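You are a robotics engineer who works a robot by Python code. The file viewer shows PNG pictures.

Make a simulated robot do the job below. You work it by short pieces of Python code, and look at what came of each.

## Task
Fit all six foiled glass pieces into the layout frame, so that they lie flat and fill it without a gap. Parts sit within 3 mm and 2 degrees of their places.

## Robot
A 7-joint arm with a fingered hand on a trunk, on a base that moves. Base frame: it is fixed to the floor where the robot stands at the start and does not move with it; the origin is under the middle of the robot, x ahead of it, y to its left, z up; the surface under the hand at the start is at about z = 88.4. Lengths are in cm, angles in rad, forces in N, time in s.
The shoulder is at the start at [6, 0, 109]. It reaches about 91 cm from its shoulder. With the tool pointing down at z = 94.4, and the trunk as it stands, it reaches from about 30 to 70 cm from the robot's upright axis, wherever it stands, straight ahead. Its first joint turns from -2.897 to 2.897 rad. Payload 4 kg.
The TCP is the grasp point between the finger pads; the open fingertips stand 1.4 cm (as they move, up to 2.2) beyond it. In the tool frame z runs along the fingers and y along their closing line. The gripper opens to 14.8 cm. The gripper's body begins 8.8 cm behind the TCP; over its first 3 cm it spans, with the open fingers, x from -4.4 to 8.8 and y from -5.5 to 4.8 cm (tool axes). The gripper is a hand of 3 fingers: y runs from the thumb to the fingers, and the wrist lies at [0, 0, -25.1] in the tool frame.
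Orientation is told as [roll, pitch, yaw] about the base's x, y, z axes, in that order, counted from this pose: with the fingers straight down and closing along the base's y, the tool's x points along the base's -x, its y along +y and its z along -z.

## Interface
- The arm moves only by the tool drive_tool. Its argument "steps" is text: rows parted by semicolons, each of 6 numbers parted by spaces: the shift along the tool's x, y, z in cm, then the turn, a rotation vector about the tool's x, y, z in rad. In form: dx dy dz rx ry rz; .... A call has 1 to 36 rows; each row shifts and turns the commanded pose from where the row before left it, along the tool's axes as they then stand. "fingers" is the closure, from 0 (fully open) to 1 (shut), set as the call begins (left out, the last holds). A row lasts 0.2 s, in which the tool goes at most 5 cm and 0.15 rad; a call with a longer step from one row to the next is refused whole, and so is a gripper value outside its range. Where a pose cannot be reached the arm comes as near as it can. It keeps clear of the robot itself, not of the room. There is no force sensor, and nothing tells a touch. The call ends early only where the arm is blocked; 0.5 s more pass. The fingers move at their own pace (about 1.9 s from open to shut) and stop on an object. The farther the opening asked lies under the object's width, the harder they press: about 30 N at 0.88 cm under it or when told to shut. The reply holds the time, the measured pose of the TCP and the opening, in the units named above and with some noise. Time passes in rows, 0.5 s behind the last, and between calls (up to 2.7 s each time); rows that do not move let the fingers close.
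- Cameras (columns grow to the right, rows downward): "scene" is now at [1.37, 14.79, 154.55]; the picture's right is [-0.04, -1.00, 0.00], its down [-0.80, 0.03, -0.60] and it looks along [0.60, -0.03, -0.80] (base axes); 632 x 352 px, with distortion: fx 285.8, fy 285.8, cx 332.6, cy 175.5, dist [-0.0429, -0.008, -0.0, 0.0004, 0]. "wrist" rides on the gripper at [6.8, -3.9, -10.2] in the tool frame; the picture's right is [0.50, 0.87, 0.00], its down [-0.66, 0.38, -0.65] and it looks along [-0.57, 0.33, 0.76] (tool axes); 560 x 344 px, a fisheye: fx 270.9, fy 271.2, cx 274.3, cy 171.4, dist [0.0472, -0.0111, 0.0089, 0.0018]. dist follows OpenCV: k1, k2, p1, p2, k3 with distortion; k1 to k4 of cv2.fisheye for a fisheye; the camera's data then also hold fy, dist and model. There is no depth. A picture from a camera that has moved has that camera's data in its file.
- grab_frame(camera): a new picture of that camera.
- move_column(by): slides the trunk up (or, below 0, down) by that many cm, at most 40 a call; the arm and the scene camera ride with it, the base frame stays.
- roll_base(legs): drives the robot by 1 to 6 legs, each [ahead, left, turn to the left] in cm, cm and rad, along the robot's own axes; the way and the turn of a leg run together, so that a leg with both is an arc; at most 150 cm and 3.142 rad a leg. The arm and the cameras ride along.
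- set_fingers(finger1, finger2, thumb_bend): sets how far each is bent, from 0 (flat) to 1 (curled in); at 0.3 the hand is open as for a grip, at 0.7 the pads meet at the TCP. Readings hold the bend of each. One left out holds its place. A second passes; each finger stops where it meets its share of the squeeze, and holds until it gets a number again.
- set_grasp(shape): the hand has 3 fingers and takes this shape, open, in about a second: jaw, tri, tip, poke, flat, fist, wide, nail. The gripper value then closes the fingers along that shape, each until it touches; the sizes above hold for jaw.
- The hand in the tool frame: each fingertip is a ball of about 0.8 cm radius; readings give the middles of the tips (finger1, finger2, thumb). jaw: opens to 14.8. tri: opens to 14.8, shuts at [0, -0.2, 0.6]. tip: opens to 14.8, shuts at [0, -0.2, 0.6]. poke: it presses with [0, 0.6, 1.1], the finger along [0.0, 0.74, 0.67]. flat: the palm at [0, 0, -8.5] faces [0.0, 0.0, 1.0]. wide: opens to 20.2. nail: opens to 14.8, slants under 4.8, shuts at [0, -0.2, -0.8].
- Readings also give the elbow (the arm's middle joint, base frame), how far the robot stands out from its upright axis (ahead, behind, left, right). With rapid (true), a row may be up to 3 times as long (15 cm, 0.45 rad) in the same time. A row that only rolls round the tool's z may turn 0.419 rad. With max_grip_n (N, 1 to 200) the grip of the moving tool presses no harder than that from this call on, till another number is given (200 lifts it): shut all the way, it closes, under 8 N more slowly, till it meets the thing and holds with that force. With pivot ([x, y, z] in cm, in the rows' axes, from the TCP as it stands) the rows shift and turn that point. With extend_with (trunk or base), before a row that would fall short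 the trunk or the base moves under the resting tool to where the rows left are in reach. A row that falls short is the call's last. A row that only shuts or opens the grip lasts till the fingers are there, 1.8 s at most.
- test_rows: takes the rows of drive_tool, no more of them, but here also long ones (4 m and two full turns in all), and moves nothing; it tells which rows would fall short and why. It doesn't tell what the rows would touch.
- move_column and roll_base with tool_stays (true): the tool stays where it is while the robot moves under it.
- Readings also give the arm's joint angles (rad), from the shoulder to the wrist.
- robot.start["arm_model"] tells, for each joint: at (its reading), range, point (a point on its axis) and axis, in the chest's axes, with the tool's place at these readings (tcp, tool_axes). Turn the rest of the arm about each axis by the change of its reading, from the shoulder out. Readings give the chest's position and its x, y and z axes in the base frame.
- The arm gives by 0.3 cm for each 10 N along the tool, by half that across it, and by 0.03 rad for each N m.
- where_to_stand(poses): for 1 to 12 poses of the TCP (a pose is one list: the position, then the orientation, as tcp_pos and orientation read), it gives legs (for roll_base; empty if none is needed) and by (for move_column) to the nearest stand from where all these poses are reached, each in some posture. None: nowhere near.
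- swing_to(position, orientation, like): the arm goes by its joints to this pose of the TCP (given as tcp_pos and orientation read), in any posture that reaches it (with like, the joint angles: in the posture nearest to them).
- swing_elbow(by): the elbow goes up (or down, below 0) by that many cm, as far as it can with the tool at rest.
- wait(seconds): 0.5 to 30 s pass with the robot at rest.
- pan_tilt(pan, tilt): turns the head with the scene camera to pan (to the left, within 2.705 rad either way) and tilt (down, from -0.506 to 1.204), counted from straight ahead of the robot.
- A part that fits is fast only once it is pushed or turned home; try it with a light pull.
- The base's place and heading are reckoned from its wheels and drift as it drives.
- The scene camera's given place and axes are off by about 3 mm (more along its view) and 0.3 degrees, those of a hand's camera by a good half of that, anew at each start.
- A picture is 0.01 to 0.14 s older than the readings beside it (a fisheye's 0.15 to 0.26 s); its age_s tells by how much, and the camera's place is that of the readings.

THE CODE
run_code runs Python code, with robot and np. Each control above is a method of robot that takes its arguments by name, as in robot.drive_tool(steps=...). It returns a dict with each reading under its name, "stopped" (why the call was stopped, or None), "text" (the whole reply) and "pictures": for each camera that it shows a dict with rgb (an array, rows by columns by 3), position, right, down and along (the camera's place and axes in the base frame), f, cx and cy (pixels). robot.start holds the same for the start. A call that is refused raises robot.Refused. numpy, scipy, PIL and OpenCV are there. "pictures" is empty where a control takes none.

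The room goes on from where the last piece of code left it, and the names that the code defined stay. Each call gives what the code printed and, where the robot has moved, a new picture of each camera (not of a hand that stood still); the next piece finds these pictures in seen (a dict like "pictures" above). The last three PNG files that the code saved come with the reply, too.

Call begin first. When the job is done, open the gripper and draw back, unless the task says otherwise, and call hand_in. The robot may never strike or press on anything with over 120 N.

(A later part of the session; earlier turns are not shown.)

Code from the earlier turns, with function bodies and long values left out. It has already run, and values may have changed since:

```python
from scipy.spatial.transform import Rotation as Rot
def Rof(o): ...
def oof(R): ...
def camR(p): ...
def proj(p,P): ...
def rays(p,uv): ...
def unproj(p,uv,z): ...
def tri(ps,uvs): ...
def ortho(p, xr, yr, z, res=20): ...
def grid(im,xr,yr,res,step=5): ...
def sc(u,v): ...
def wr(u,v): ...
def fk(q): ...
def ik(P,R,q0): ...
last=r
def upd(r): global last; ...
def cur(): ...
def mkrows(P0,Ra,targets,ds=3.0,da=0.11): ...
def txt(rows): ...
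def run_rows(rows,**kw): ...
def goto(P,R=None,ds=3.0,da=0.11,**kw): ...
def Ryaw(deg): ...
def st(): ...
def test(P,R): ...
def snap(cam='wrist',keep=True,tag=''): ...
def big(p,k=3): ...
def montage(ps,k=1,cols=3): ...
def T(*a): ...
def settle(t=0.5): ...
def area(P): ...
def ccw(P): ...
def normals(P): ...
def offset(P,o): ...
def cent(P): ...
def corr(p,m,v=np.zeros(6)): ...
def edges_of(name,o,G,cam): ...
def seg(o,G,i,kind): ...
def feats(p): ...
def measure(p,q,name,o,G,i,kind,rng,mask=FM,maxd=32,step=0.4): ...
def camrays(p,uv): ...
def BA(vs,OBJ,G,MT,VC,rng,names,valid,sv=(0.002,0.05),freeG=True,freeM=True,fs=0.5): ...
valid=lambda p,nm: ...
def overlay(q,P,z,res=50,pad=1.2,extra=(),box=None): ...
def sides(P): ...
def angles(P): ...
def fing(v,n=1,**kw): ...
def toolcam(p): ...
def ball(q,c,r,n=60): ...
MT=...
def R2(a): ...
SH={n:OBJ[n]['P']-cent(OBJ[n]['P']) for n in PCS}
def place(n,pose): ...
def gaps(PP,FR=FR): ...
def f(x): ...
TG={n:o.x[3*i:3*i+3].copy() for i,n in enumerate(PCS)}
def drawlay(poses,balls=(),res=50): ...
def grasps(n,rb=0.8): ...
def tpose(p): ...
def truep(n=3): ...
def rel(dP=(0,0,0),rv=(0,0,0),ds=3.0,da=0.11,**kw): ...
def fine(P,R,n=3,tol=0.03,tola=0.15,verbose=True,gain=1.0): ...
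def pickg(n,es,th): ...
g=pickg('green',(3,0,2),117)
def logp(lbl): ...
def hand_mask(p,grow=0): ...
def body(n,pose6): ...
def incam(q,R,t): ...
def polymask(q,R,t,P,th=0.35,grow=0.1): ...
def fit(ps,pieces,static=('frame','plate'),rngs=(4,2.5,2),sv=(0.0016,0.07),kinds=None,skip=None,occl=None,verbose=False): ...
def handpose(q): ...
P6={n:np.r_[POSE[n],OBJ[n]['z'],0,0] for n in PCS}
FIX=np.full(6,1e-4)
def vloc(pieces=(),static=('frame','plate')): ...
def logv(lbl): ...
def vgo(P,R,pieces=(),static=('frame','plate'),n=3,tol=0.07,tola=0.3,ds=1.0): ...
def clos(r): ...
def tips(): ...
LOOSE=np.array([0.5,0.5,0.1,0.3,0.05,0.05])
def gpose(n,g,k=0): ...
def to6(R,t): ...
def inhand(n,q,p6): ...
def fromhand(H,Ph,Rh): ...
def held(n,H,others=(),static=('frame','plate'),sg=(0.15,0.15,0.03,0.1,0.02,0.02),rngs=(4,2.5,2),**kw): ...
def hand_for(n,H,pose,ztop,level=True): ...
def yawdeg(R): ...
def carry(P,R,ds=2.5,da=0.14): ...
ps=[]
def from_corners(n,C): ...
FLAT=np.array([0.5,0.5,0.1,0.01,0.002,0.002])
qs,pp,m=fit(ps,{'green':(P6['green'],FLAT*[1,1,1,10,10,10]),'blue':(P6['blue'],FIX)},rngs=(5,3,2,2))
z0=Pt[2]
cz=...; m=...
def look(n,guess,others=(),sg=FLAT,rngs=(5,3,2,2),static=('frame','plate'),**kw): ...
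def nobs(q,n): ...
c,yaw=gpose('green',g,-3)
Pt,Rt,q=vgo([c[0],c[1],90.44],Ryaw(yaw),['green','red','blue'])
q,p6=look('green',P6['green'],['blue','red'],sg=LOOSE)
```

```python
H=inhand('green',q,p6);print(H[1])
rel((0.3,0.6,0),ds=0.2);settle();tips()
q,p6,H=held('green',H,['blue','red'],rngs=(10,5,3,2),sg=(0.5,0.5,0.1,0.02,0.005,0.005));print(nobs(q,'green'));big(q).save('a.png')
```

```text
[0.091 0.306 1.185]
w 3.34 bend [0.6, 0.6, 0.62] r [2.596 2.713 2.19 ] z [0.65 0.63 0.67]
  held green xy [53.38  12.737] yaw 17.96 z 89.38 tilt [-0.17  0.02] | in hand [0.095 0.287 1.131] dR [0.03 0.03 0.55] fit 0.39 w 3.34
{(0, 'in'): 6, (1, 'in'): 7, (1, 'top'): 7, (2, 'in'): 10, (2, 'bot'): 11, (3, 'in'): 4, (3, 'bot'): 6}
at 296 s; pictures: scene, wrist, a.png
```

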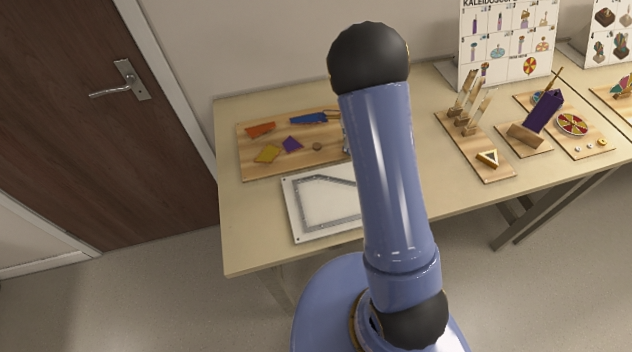

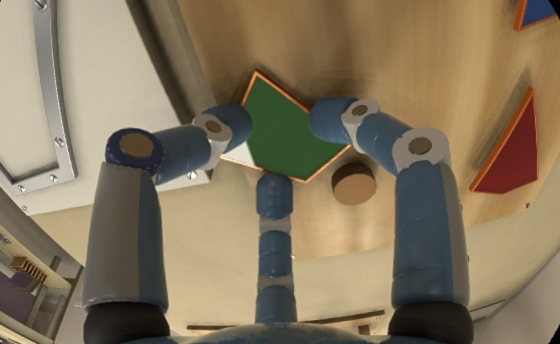

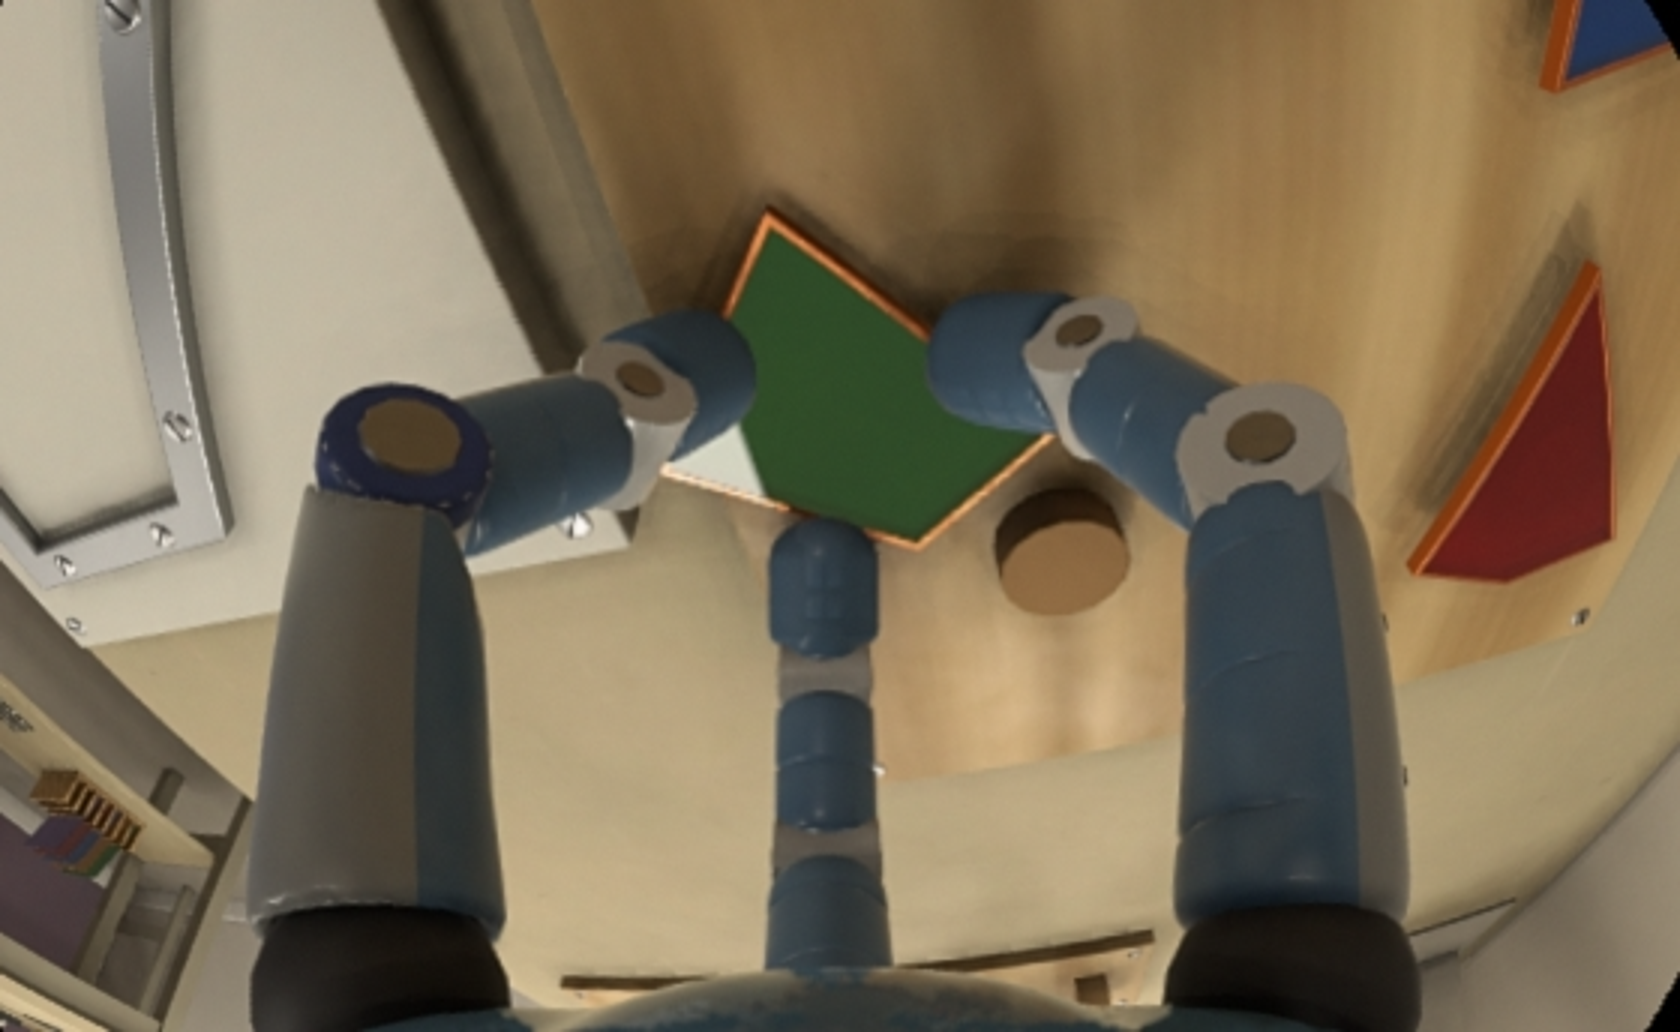

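```python
rel((1.2,2.2,0),ds=0.4);rel((2.3,0.9,0),ds=0.4);settle();tips()
kw=dict(rngs=(8,4,2,2),sg=(0.3,0.3,0.1,0.2,0.03,0.03))
q,p6,H=held('green',H,['blue','red'],**kw);print(nobs(q,'green'))
rel((0,0,0.45),ds=0.15);settle();tips()
q,p6,H=held('green',H,['blue','red'],**kw);big(q).save('a.png')
for i in range(3):
    settle(2);q,p6,H=held('green',H,['blue','red'],**kw)
big(q).save('b.png')
```

```text
w 3.29 bend [0.6, 0.6, 0.62] r [2.635 2.652 2.32 ] z [0.59 0.54 0.61]
  held green xy [56.748 15.741] yaw 17.64 z 89.33 tilt [-0.04 -0.17] | in hand [0.082 0.261 1.189] dR [0.07 0.35 0.21] fit 0.19 w 3.29
{(0, 'in'): 7, (1, 'in'): 7, (1, 'top'): 8, (2, 'in'): 9, (2, 'bot'): 11, (3, 'in'): 5, (3, 'bot'): 6}
w 3.29 bend [0.6, 0.6, 0.62] r [2.635 2.652 2.16 ] z [0.59 0.54 0.67]
  held green xy [56.778 15.792] yaw 17.96 z 89.61 tilt [-0.12 -0.09] | in hand [0.066 0.28  1.234] dR [-0.07 -0.29 -0.21] fit 0.19 w 3.29
  held green xy [56.807 15.818] yaw 17.76 z 89.59 tilt [-0.49  0.01] | in hand [0.103 0.283 1.248] dR [-0.2  -0.32  0.21] fit 0.21 w 3.17
  held green xy [56.806 15.808] yaw 17.79 z 89.57 tilt [-0.71  0.05] | in hand [0.095 0.287 1.265] dR [-0.12 -0.18 -0.03] fit 0.22 w 3.17
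  held green xy [56.806 15.803] yaw 17.88 z 89.55 tilt [-0.97 -0.03] | in hand [0.089 0.292 1.28 ] dR [-0.23 -0.14 -0.09] fit 0.22 w 3.17
at 308 s; pictures: scene, wrist, a.png, b.png
```

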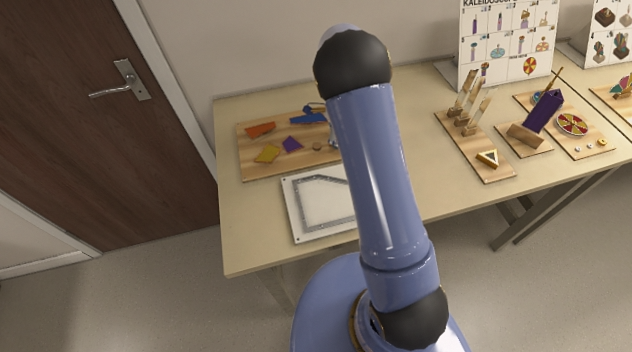

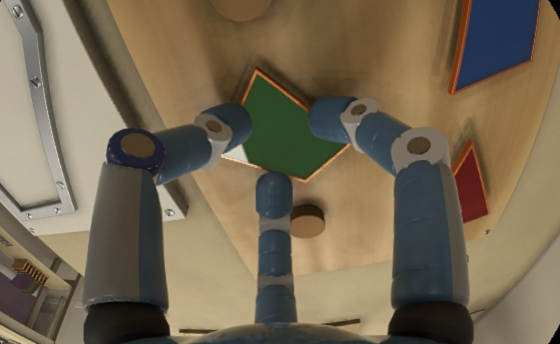

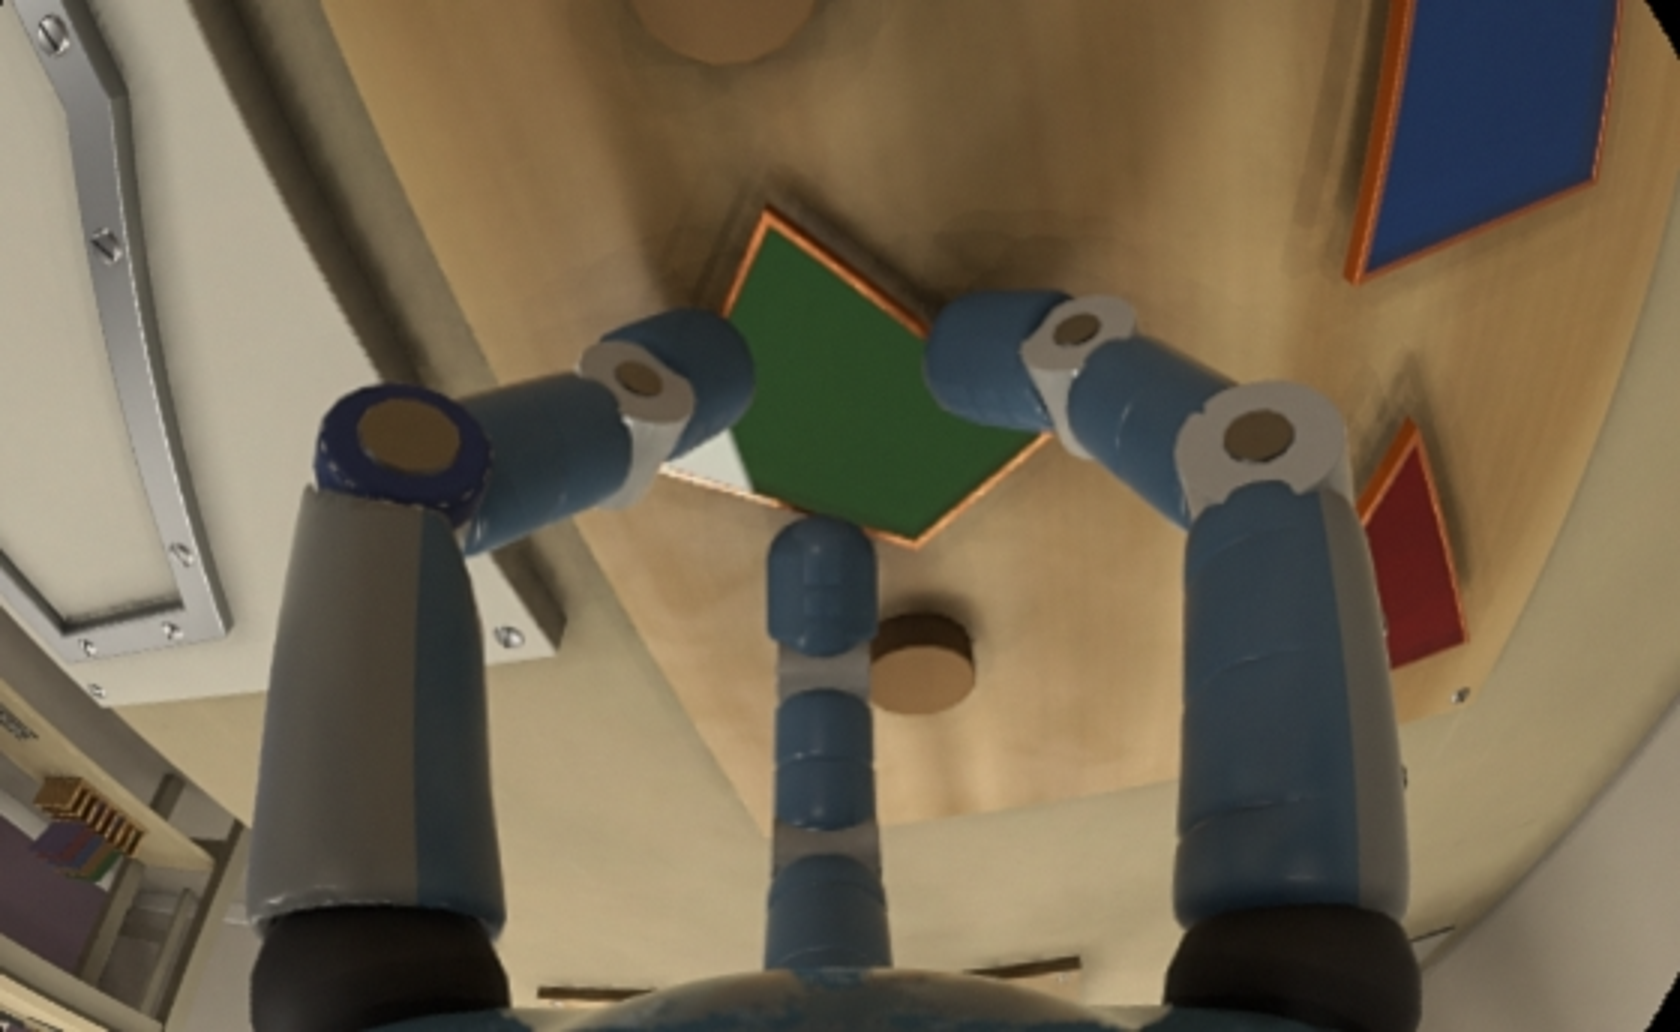

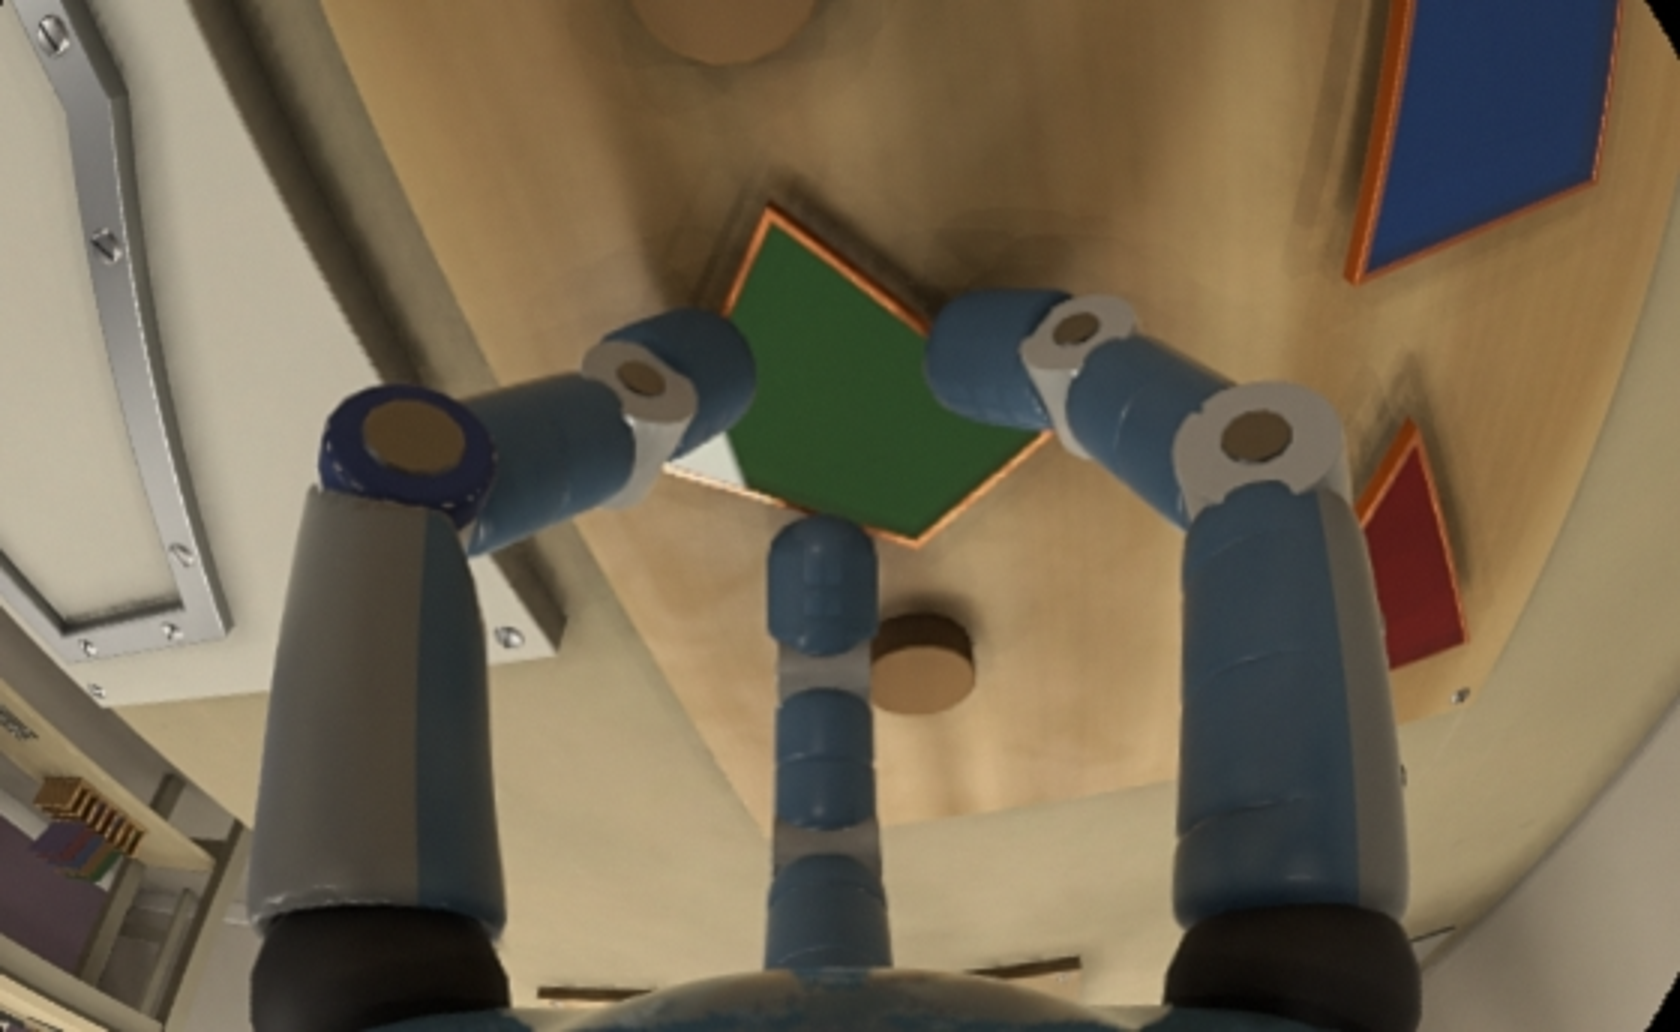

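```python
def hq(lbl=''):
    global q,p6,H
    print(lbl,'t',last['time_s'],end='');q,p6,H=held('green',H,['blue','red'],**kw)
hq('now')
fing(1.0,1,max_grip_n=2);tips();hq('2N')
for i in range(3): settle(2);hq('2N')
rel((0,0,0.125));hq('up')
rel((0,0,0),(0,0,0.4),da=0.14);hq('turn');rel((0,0,0),(0,0,-0.4),da=0.14);hq('back');tips()
big(q).save('a.png')
```

```text
now t 307.8  held green xy [56.803 15.793] yaw 17.92 z 89.54 tilt [-1.17  0.01] | in hand [0.081 0.297 1.298] dR [-0.12 -0.17 -0.04] fit 0.21 w 3.17
w 3.19 bend [0.6, 0.6, 0.62] r [2.567 2.652 2.16 ] z [0.58 0.54 0.67]
2N t 308.5  held green xy [56.797 15.786] yaw 18.03 z 89.52 tilt [-1.36  0.03] | in hand [0.075 0.298 1.311] dR [-0.12 -0.15 -0.11] fit 0.21 w 3.19
2N t 310.5  held green xy [56.78  15.781] yaw 17.93 z 89.51 tilt [-1.59  0.  ] | in hand [0.059 0.289 1.321] dR [-0.18 -0.15  0.1 ] fit 0.20 w 3.21
2N t 312.5  held green xy [56.775 15.776] yaw 17.94 z 89.50 tilt [-1.78 -0.08] | in hand [0.052 0.292 1.335] dR [-0.19 -0.07 -0.02] fit 0.20 w 3.21
2N t 314.5  held green xy [56.774 15.768] yaw 18.00 z 89.49 tilt [-1.9  -0.07] | in hand [0.046 0.296 1.348] dR [-0.08 -0.09 -0.06] fit 0.21 w 3.21
up t 315.1  held green xy [56.786 15.794] yaw 17.95 z 89.58 tilt [-1.8  -0.06] | in hand [0.055 0.291 1.327] dR [0.12 0.09 0.03] fit 0.18 w 3.21
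turn t 316.0  held green xy [56.988 15.791] yaw 40.77 z 89.72 tilt [-2.38 -1.04] | in hand [0.031 0.302 1.367] dR [-0.34 -0.54  0.03] fit 0.52 w 3.21
back t 317.0  held green xy [56.789 15.833] yaw 18.06 z 89.61 tilt [-2.33  0.08] | in hand [0.037 0.305 1.372] dR [ 0.1   0.2  -0.13] fit 0.28 w 3.21
w 3.21 bend [0.6, 0.6, 0.62] r [2.567 2.652 2.28 ] z [0.58 0.54 0.58]
at 317 s; pictures: scene, wrist, a.png
```

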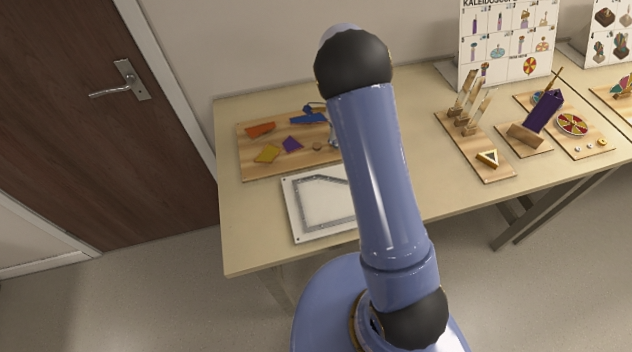

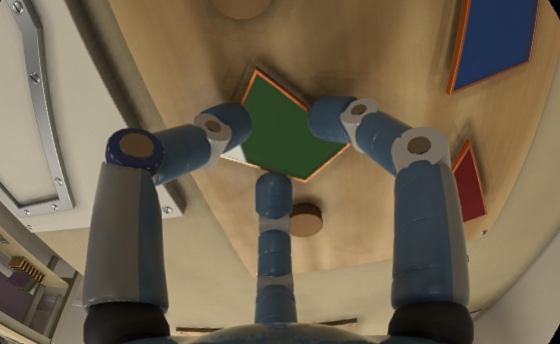

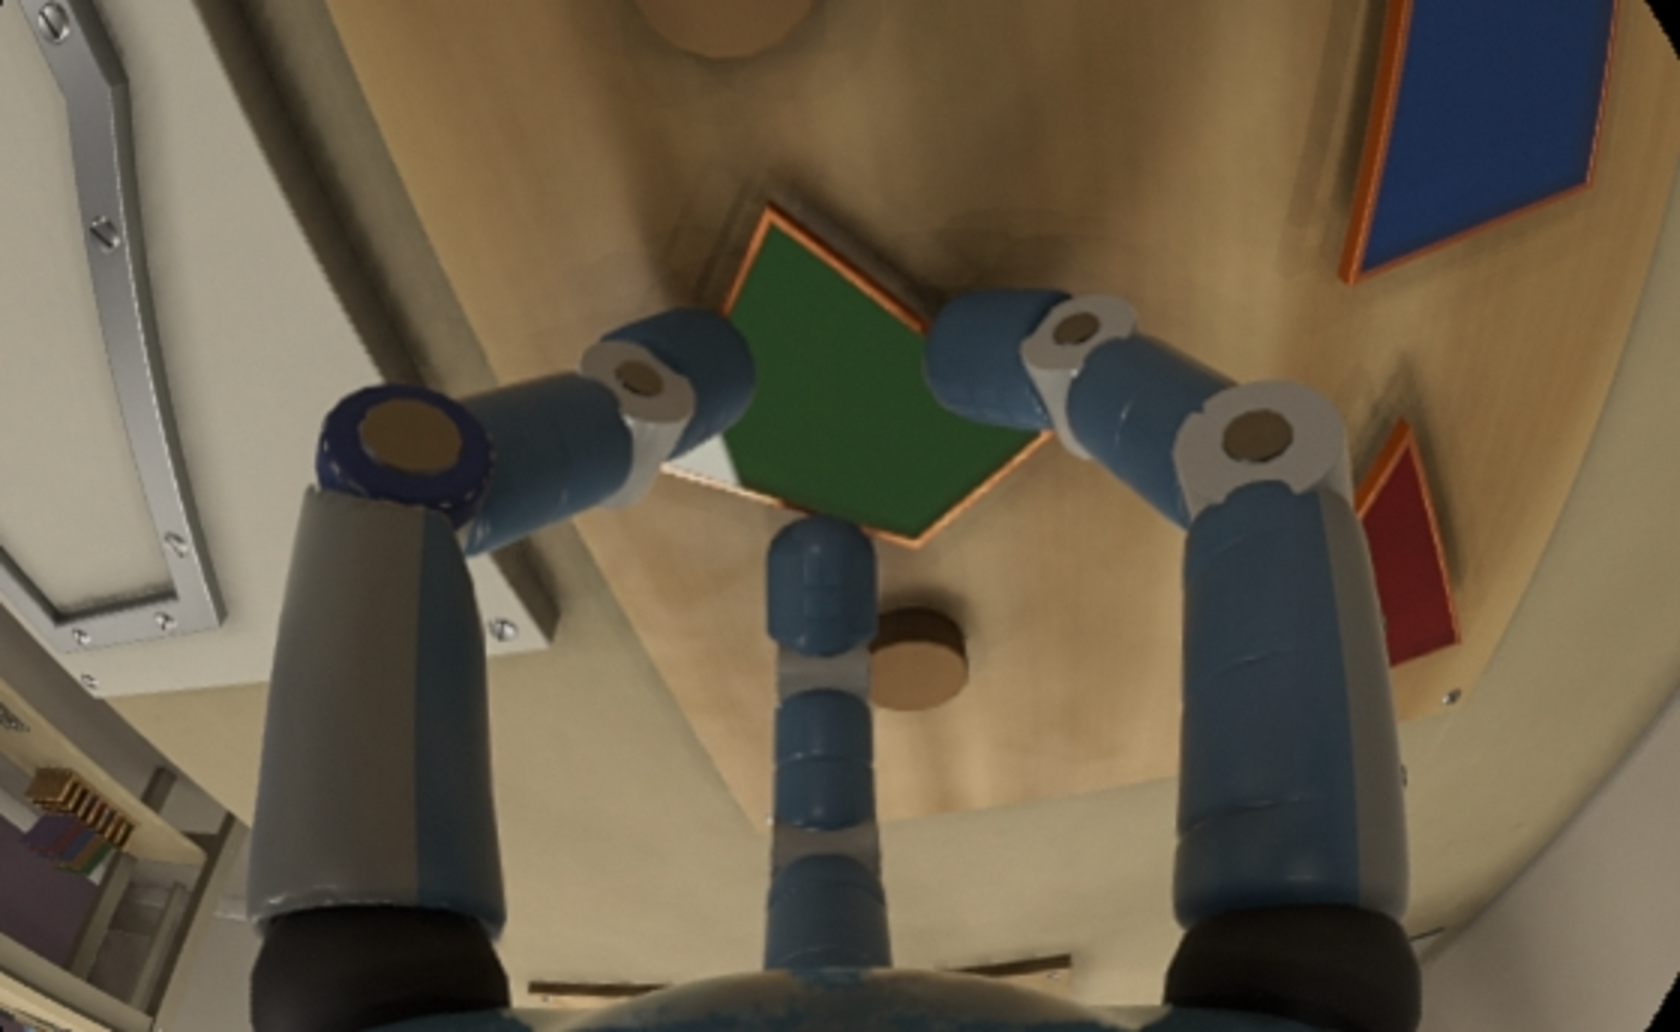

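```python
H0=(Rot.from_rotvec([0,0,0]).as_matrix(),)
def held2(n,H,others=(),static=('frame','plate'),rngs=(5,3,2,2),free=False,**kw):
    """in-hand fit with height and tilt anchored to H"""
    p=snap(keep=False);Ph,Rh=handpose(corr(p,MT))
    if static or others:
        d={n:(fromhand(H,Ph,Rh),np.array([0.4,0.4,0.1,0.1,0.01,0.01]))};d.update({m:(P6[m],FIX) for m in others})
        qs,pp,m1=fit([p],d,static,rngs=rngs,occl=[n],**kw);q=qs[0];Ph,Rh=handpose(q)
    # the piece alone, camera fixed
    p2=dict(p);c=corr(p,np.zeros(6),q['vc']) ;p2.update({k:c[k] for k in('position','right','down','along')})
    pr=fromhand(H,Ph,Rh)
    q2,p1,m=fit([p2],{n:(pr,np.array([0.4,0.4,0.1,0.003,0.0005,0.0005]))},(),rngs=rngs,sv=(1e-6,1e-5))
    p6=p1[n];H2=inhand(n,q,p6);k=sum(nobs(q2[0],n).values())
    print('  t',last['time_s'],n,p6[:2],'yaw %.2f z %.2f'%(np.degrees(p6[2]),p6[3]),'| hand',Ph,np.degrees(oof(Rh)).round(2),'| moved in hand',(H2[1]-H[1])[:2],'%.2f'%np.degrees(Rot.from_matrix(H2[0]@H[0].T).as_rotvec())[2],'fit %.2f/%.2f n %d w %.2f'%(m1,m,k,last['width']))
    return q,p6,H2
Ph,Rh=handpose(q);pa=p6.copy();pa[3]=Ph[2]-1.22;pa[4:]=0;H=inhand('green',q,pa)
rel((0,0,0.125));settle()
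q,p6,H1=held2('green',H,['blue','red'])
fing(clos(3.6),2);settle();tips()
q,p7=look('green',np.r_[p6[:3],89.32,0,0],['blue','red']);print(p7-p6,np.degrees(p7[2]-p6[2]));P6['green']=p7;big(q).save('a.png')
```

```text
t 317.9 green [56.792 15.871] yaw 17.43 z 89.86 | hand [56.534 15.977 91.084] [  -0.33    0.   -134.76] | moved in hand [ 0.07 -0.04] 0.58 fit 0.25/0.20 n 51 w 3.21
w 5.61 bend [0.55, 0.55, 0.55] r [3.583 3.59  3.601] z [0.67 0.6  0.61]
  look green [56.826 15.835] yaw 17.26 z 89.32 tilt [-0. -0.] | hand [56.554 15.97  91.139] -134.76 fit 0.17
[ 0.034 -0.036 -0.003 -0.544 -0.002  0.001] -0.17016257608056223
at 320 s; pictures: scene, wrist, a.png
```

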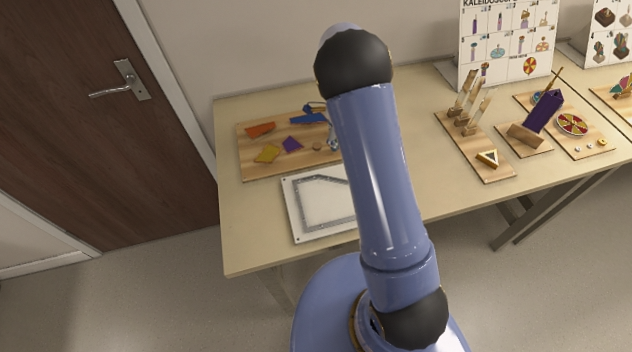

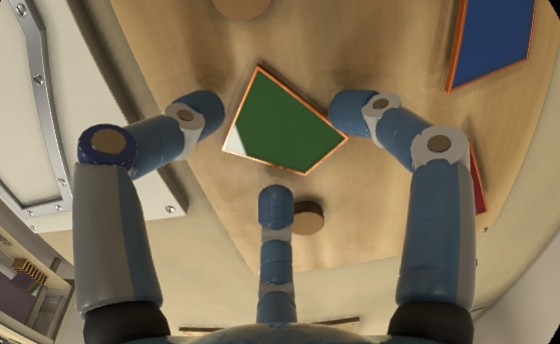

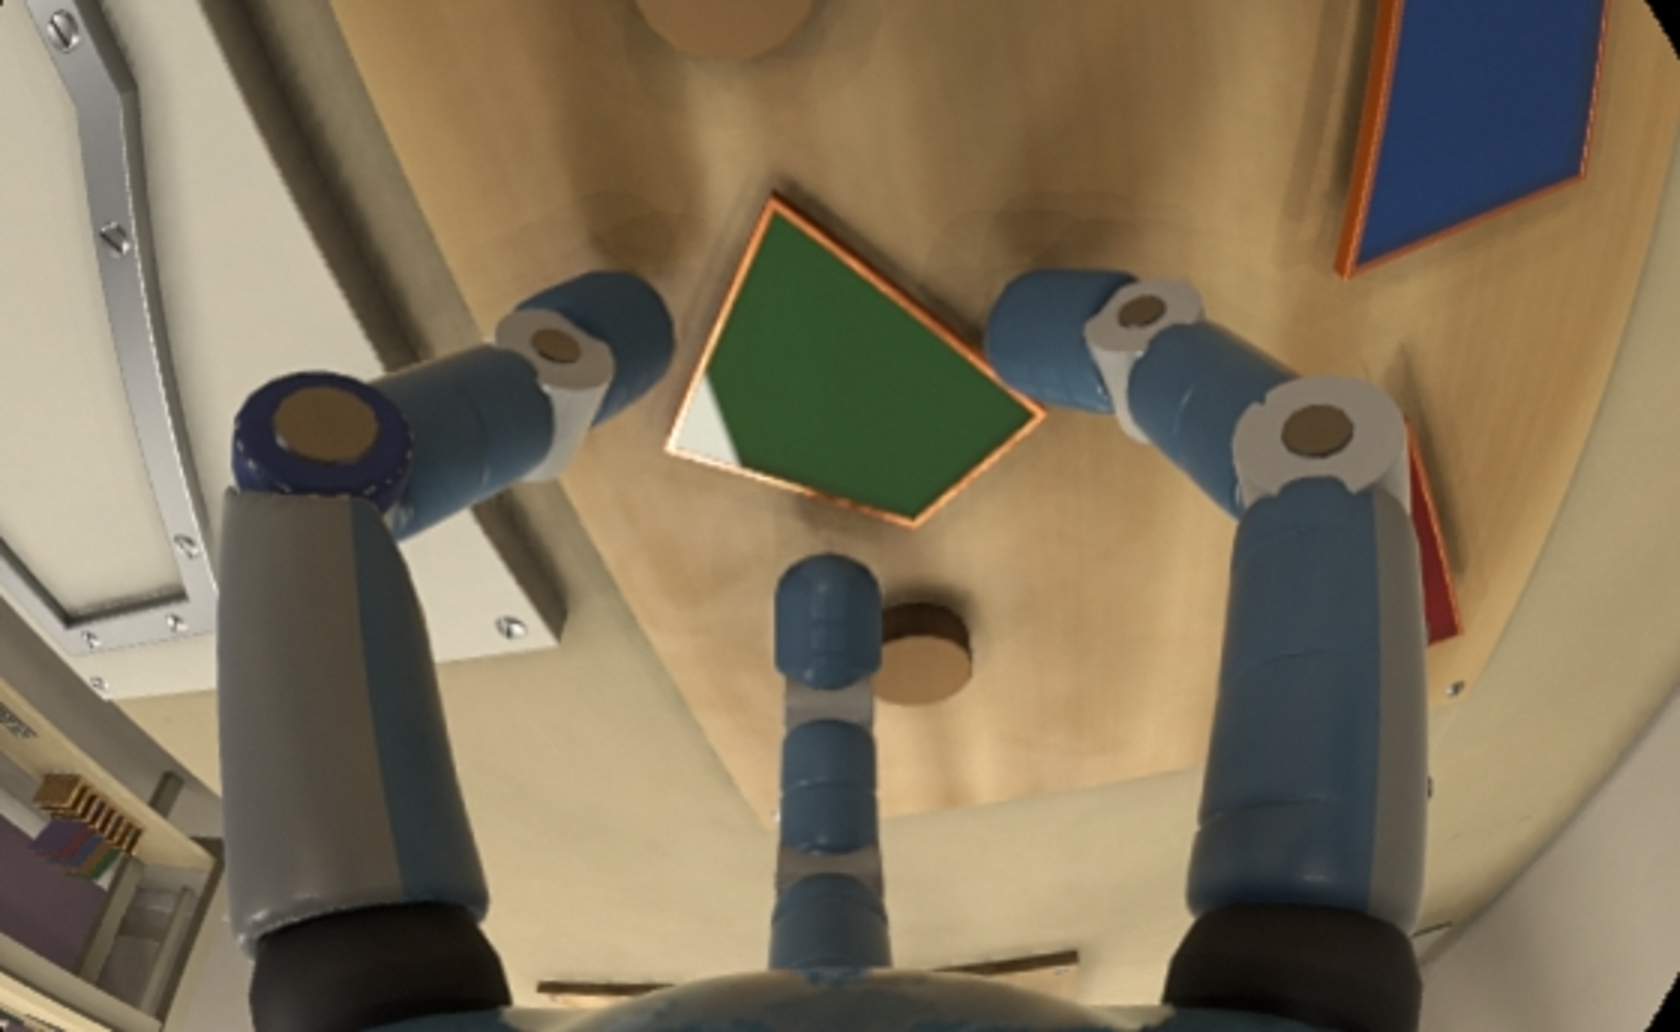

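```python
def grip(n,g,k,z,others,force=4,opening=1.0):
    c,yaw=gpose(n,g,k)
    Pt,Rt,q=vgo([c[0],c[1],z],Ryaw(yaw),[n]+list(others),n=3)
    fing(1.0,1,max_grip_n=force);settle();tips()
    q,p6=look(n,P6[n],others);print(nobs(q,n))
    return q,p6,inhand(n,q,p6)
def staged(P,R,nst=4,ds=1.2,da=0.1):
    P0,Ra=cur();y0,y1=yawdeg(Ra),yawdeg(R);P=np.array(P,float);w0=last['width']
    for k in range(1,nst+1):
        goto(P0+(P-P0)*k/nst,R if k==nst else Ryaw(y0+(y1-y0)*k/nst),ds=ds,da=da)
        print('   stage',k,last['tcp_pos'],'w',last['width'])
        if last['width']<w0-0.5 or last.get('stopped'): print('LOST');return False
    return True
q,p6,H=grip('green',g,-3,90.38,['blue','red']);print(H[1])
rel((0,0,1.4),ds=0.25);settle()
q,p6,H1=held2('green',H,['blue','red'])
Ph,Rh=hand_for('green',H1,TG['green'],90.7,level=False);print(Ph,yawdeg(Rh))
if staged(Ph,Rh):
    settle();q,p6,H1=held2('green',H);print(TG['green'],np.degrees(TG['green'][2]))
big(snap(keep=False)).save('a.png')
```

```text
err [ 0.075 -0.039 -0.758] [-0.239 -0.224 -0.982] fit 0.16
  err [-0.025 -0.01  -0.033] [-0.237 -0.218 -0.024] fit 0.16
w 3.45 bend [0.61, 0.59, 0.62] r [2.616 2.827 2.041] z [0.57 0.63 0.47]
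  look green [56.93  15.566] yaw 16.07 z 89.32 tilt [-0. -0.] | hand [56.629 15.85  90.467] -135.68 fit 0.22
{(0, 'in'): 6, (1, 'in'): 7, (1, 'top'): 8, (2, 'in'): 8, (2, 'bot'): 10, (3, 'in'): 5, (3, 'bot'): 6}
[0.019 0.419 1.145]
  t 325.1 green [56.967 15.601] yaw 15.92 z 90.56 | hand [56.652 15.87  91.711] [  -0.25   -0.08 -135.63] | moved in hand [ 0.019 -0.001] 0.20 fit 0.21/0.42 n 50 w 3.40
[34.565 28.676 91.845] 8.793344945820442
   stage 1 [51.05, 19.04, 91.73] w 3.36
   stage 2 [45.66, 22.34, 91.81] w 3.36
   stage 3 [40.14, 25.38, 91.83] w 3.36
   stage 4 [34.41, 28.75, 91.77] w 3.36
  t 333.4 green [34.429 29.267] yaw 159.18 z 90.59 | hand [34.561 28.868 91.738] [-0.18  0.39  8.61] | moved in hand [ 0.044 -0.001] 1.18 fit 0.36/0.29 n 56 w 3.36
[34.463 29.083  2.799] 160.3426806332507
at 333 s; pictures: scene, wrist, a.png
```

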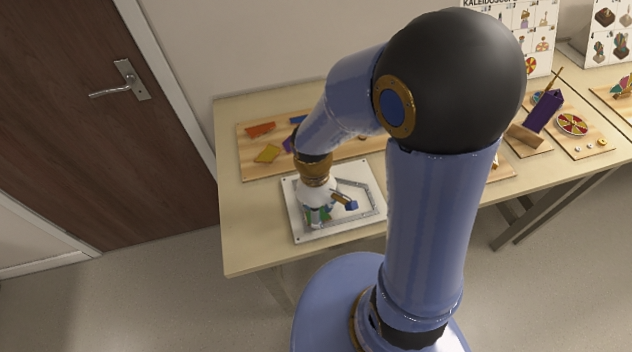

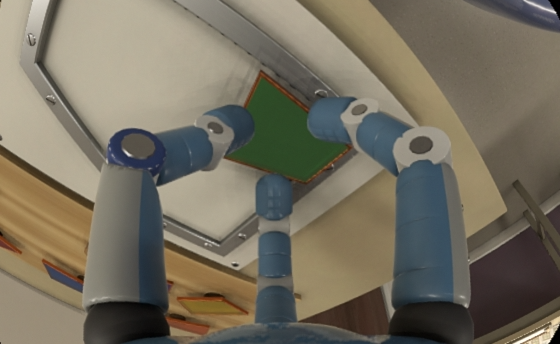

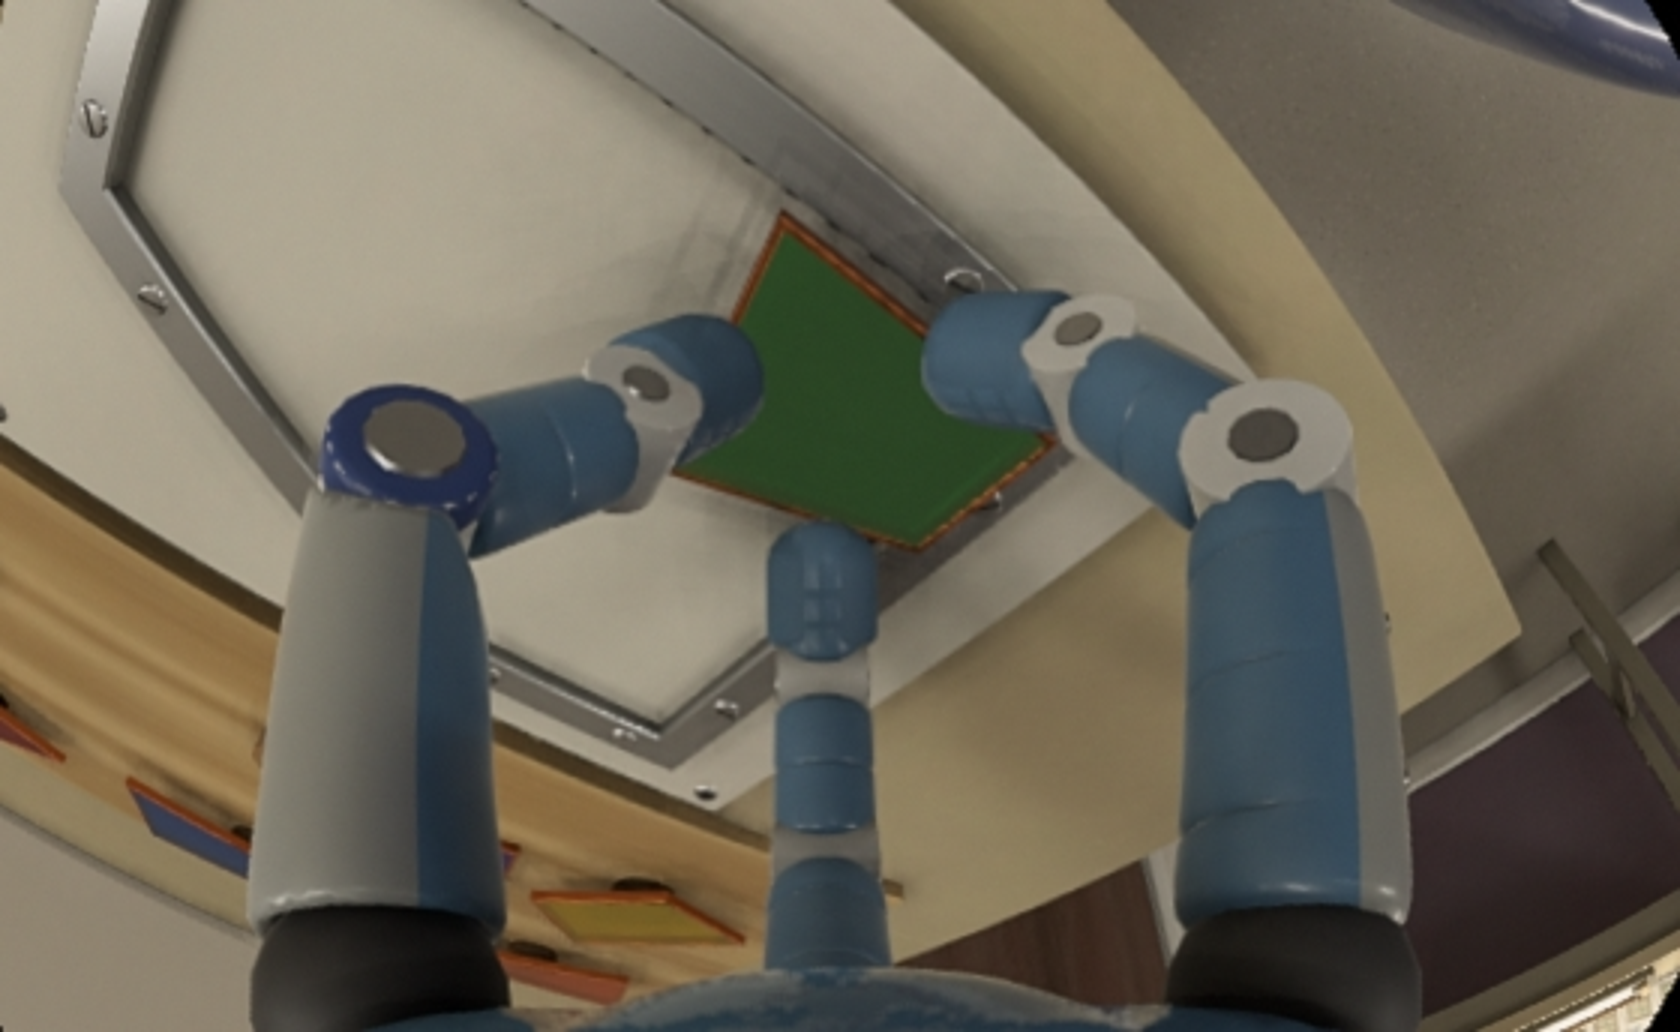

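```python
def wrap(a): return (a+np.pi)%(2*np.pi)-np.pi
def servo(n,H,tgt,ztcp,others=(),nmax=4,tol=0.065,tola=0.3,tolz=0.07,**kw):
    for i in range(nmax+1):
        settle();q,p6,H1=held2(n,H,others,**kw);Ph,Rh=handpose(q)
        e=tgt[:2]-p6[:2];ea=wrap(tgt[2]-p6[2]);ez=ztcp-Ph[2];print('     err',e,'%.2f deg, z %.2f'%(np.degrees(ea),ez))
        if i==nmax or (np.abs(e).max()<tol and abs(np.degrees(ea))<tola and abs(ez)<tolz): break
        if abs(np.degrees(ea))<tola: ea=0
        d=p6[:2]-Ph[:2];e=e-(R2(ea)@d-d)
        rel((e[0],e[1],ez if abs(ez)>=tolz else 0),(0,0,ea),ds=0.25)
    return q,p6,H1
q,p6,H1=servo('green',H,TG['green'],91.55,nmax=2,tolz=0.12)
q,p6,H1=servo('green',H,TG['green'],91.22,nmax=3)
big(q).save('a.png');overlay(q,place('green',p6[:3]),p6[3],70).save('b.png')
```

```text
t 333.9 green [34.429 29.266] yaw 159.21 z 90.59 | hand [34.561 28.868 91.738] [-0.18  0.39  8.61] | moved in hand [ 0.045 -0.002] 1.14 fit 0.34/0.31 n 56 w 3.36
     err [ 0.035 -0.183] 1.13 deg, z -0.19
  t 335.2 green [34.404 28.947] yaw 160.37 z 90.45 | hand [34.542 28.55  91.595] [-0.13  0.36  9.84] | moved in hand [ 0.042 -0.001] 1.23 fit 0.36/0.24 n 56 w 3.36
     err [0.059 0.136] -0.03 deg, z -0.05
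  t 336.1 green [34.467 29.073] yaw 160.31 z 90.42 | hand [34.604 28.678 91.566] [-0.16  0.31  9.84] | moved in hand [ 0.043 -0.004] 1.29 fit 0.64/0.27 n 56 w 3.36
     err [-0.003  0.01 ] 0.03 deg, z -0.02
  t 336.6 green [34.465 29.076] yaw 160.42 z 90.42 | hand [34.604 28.679 91.567] [-0.16  0.31  9.84] | moved in hand [ 0.045 -0.   ] 1.18 fit 0.63/0.28 n 56 w 3.36
     err [-0.002  0.007] -0.07 deg, z -0.35
  t 338.0 green [34.502 29.125] yaw 160.34 z 90.10 | hand [34.638 28.728 91.25 ] [-0.13  0.34  9.87] | moved in hand [ 0.04  -0.001] 1.28 fit 0.32/0.25 n 56 w 3.36
     err [-0.039 -0.042] -0.00 deg, z -0.03
at 338 s; pictures: scene, wrist, a.png, b.png
```

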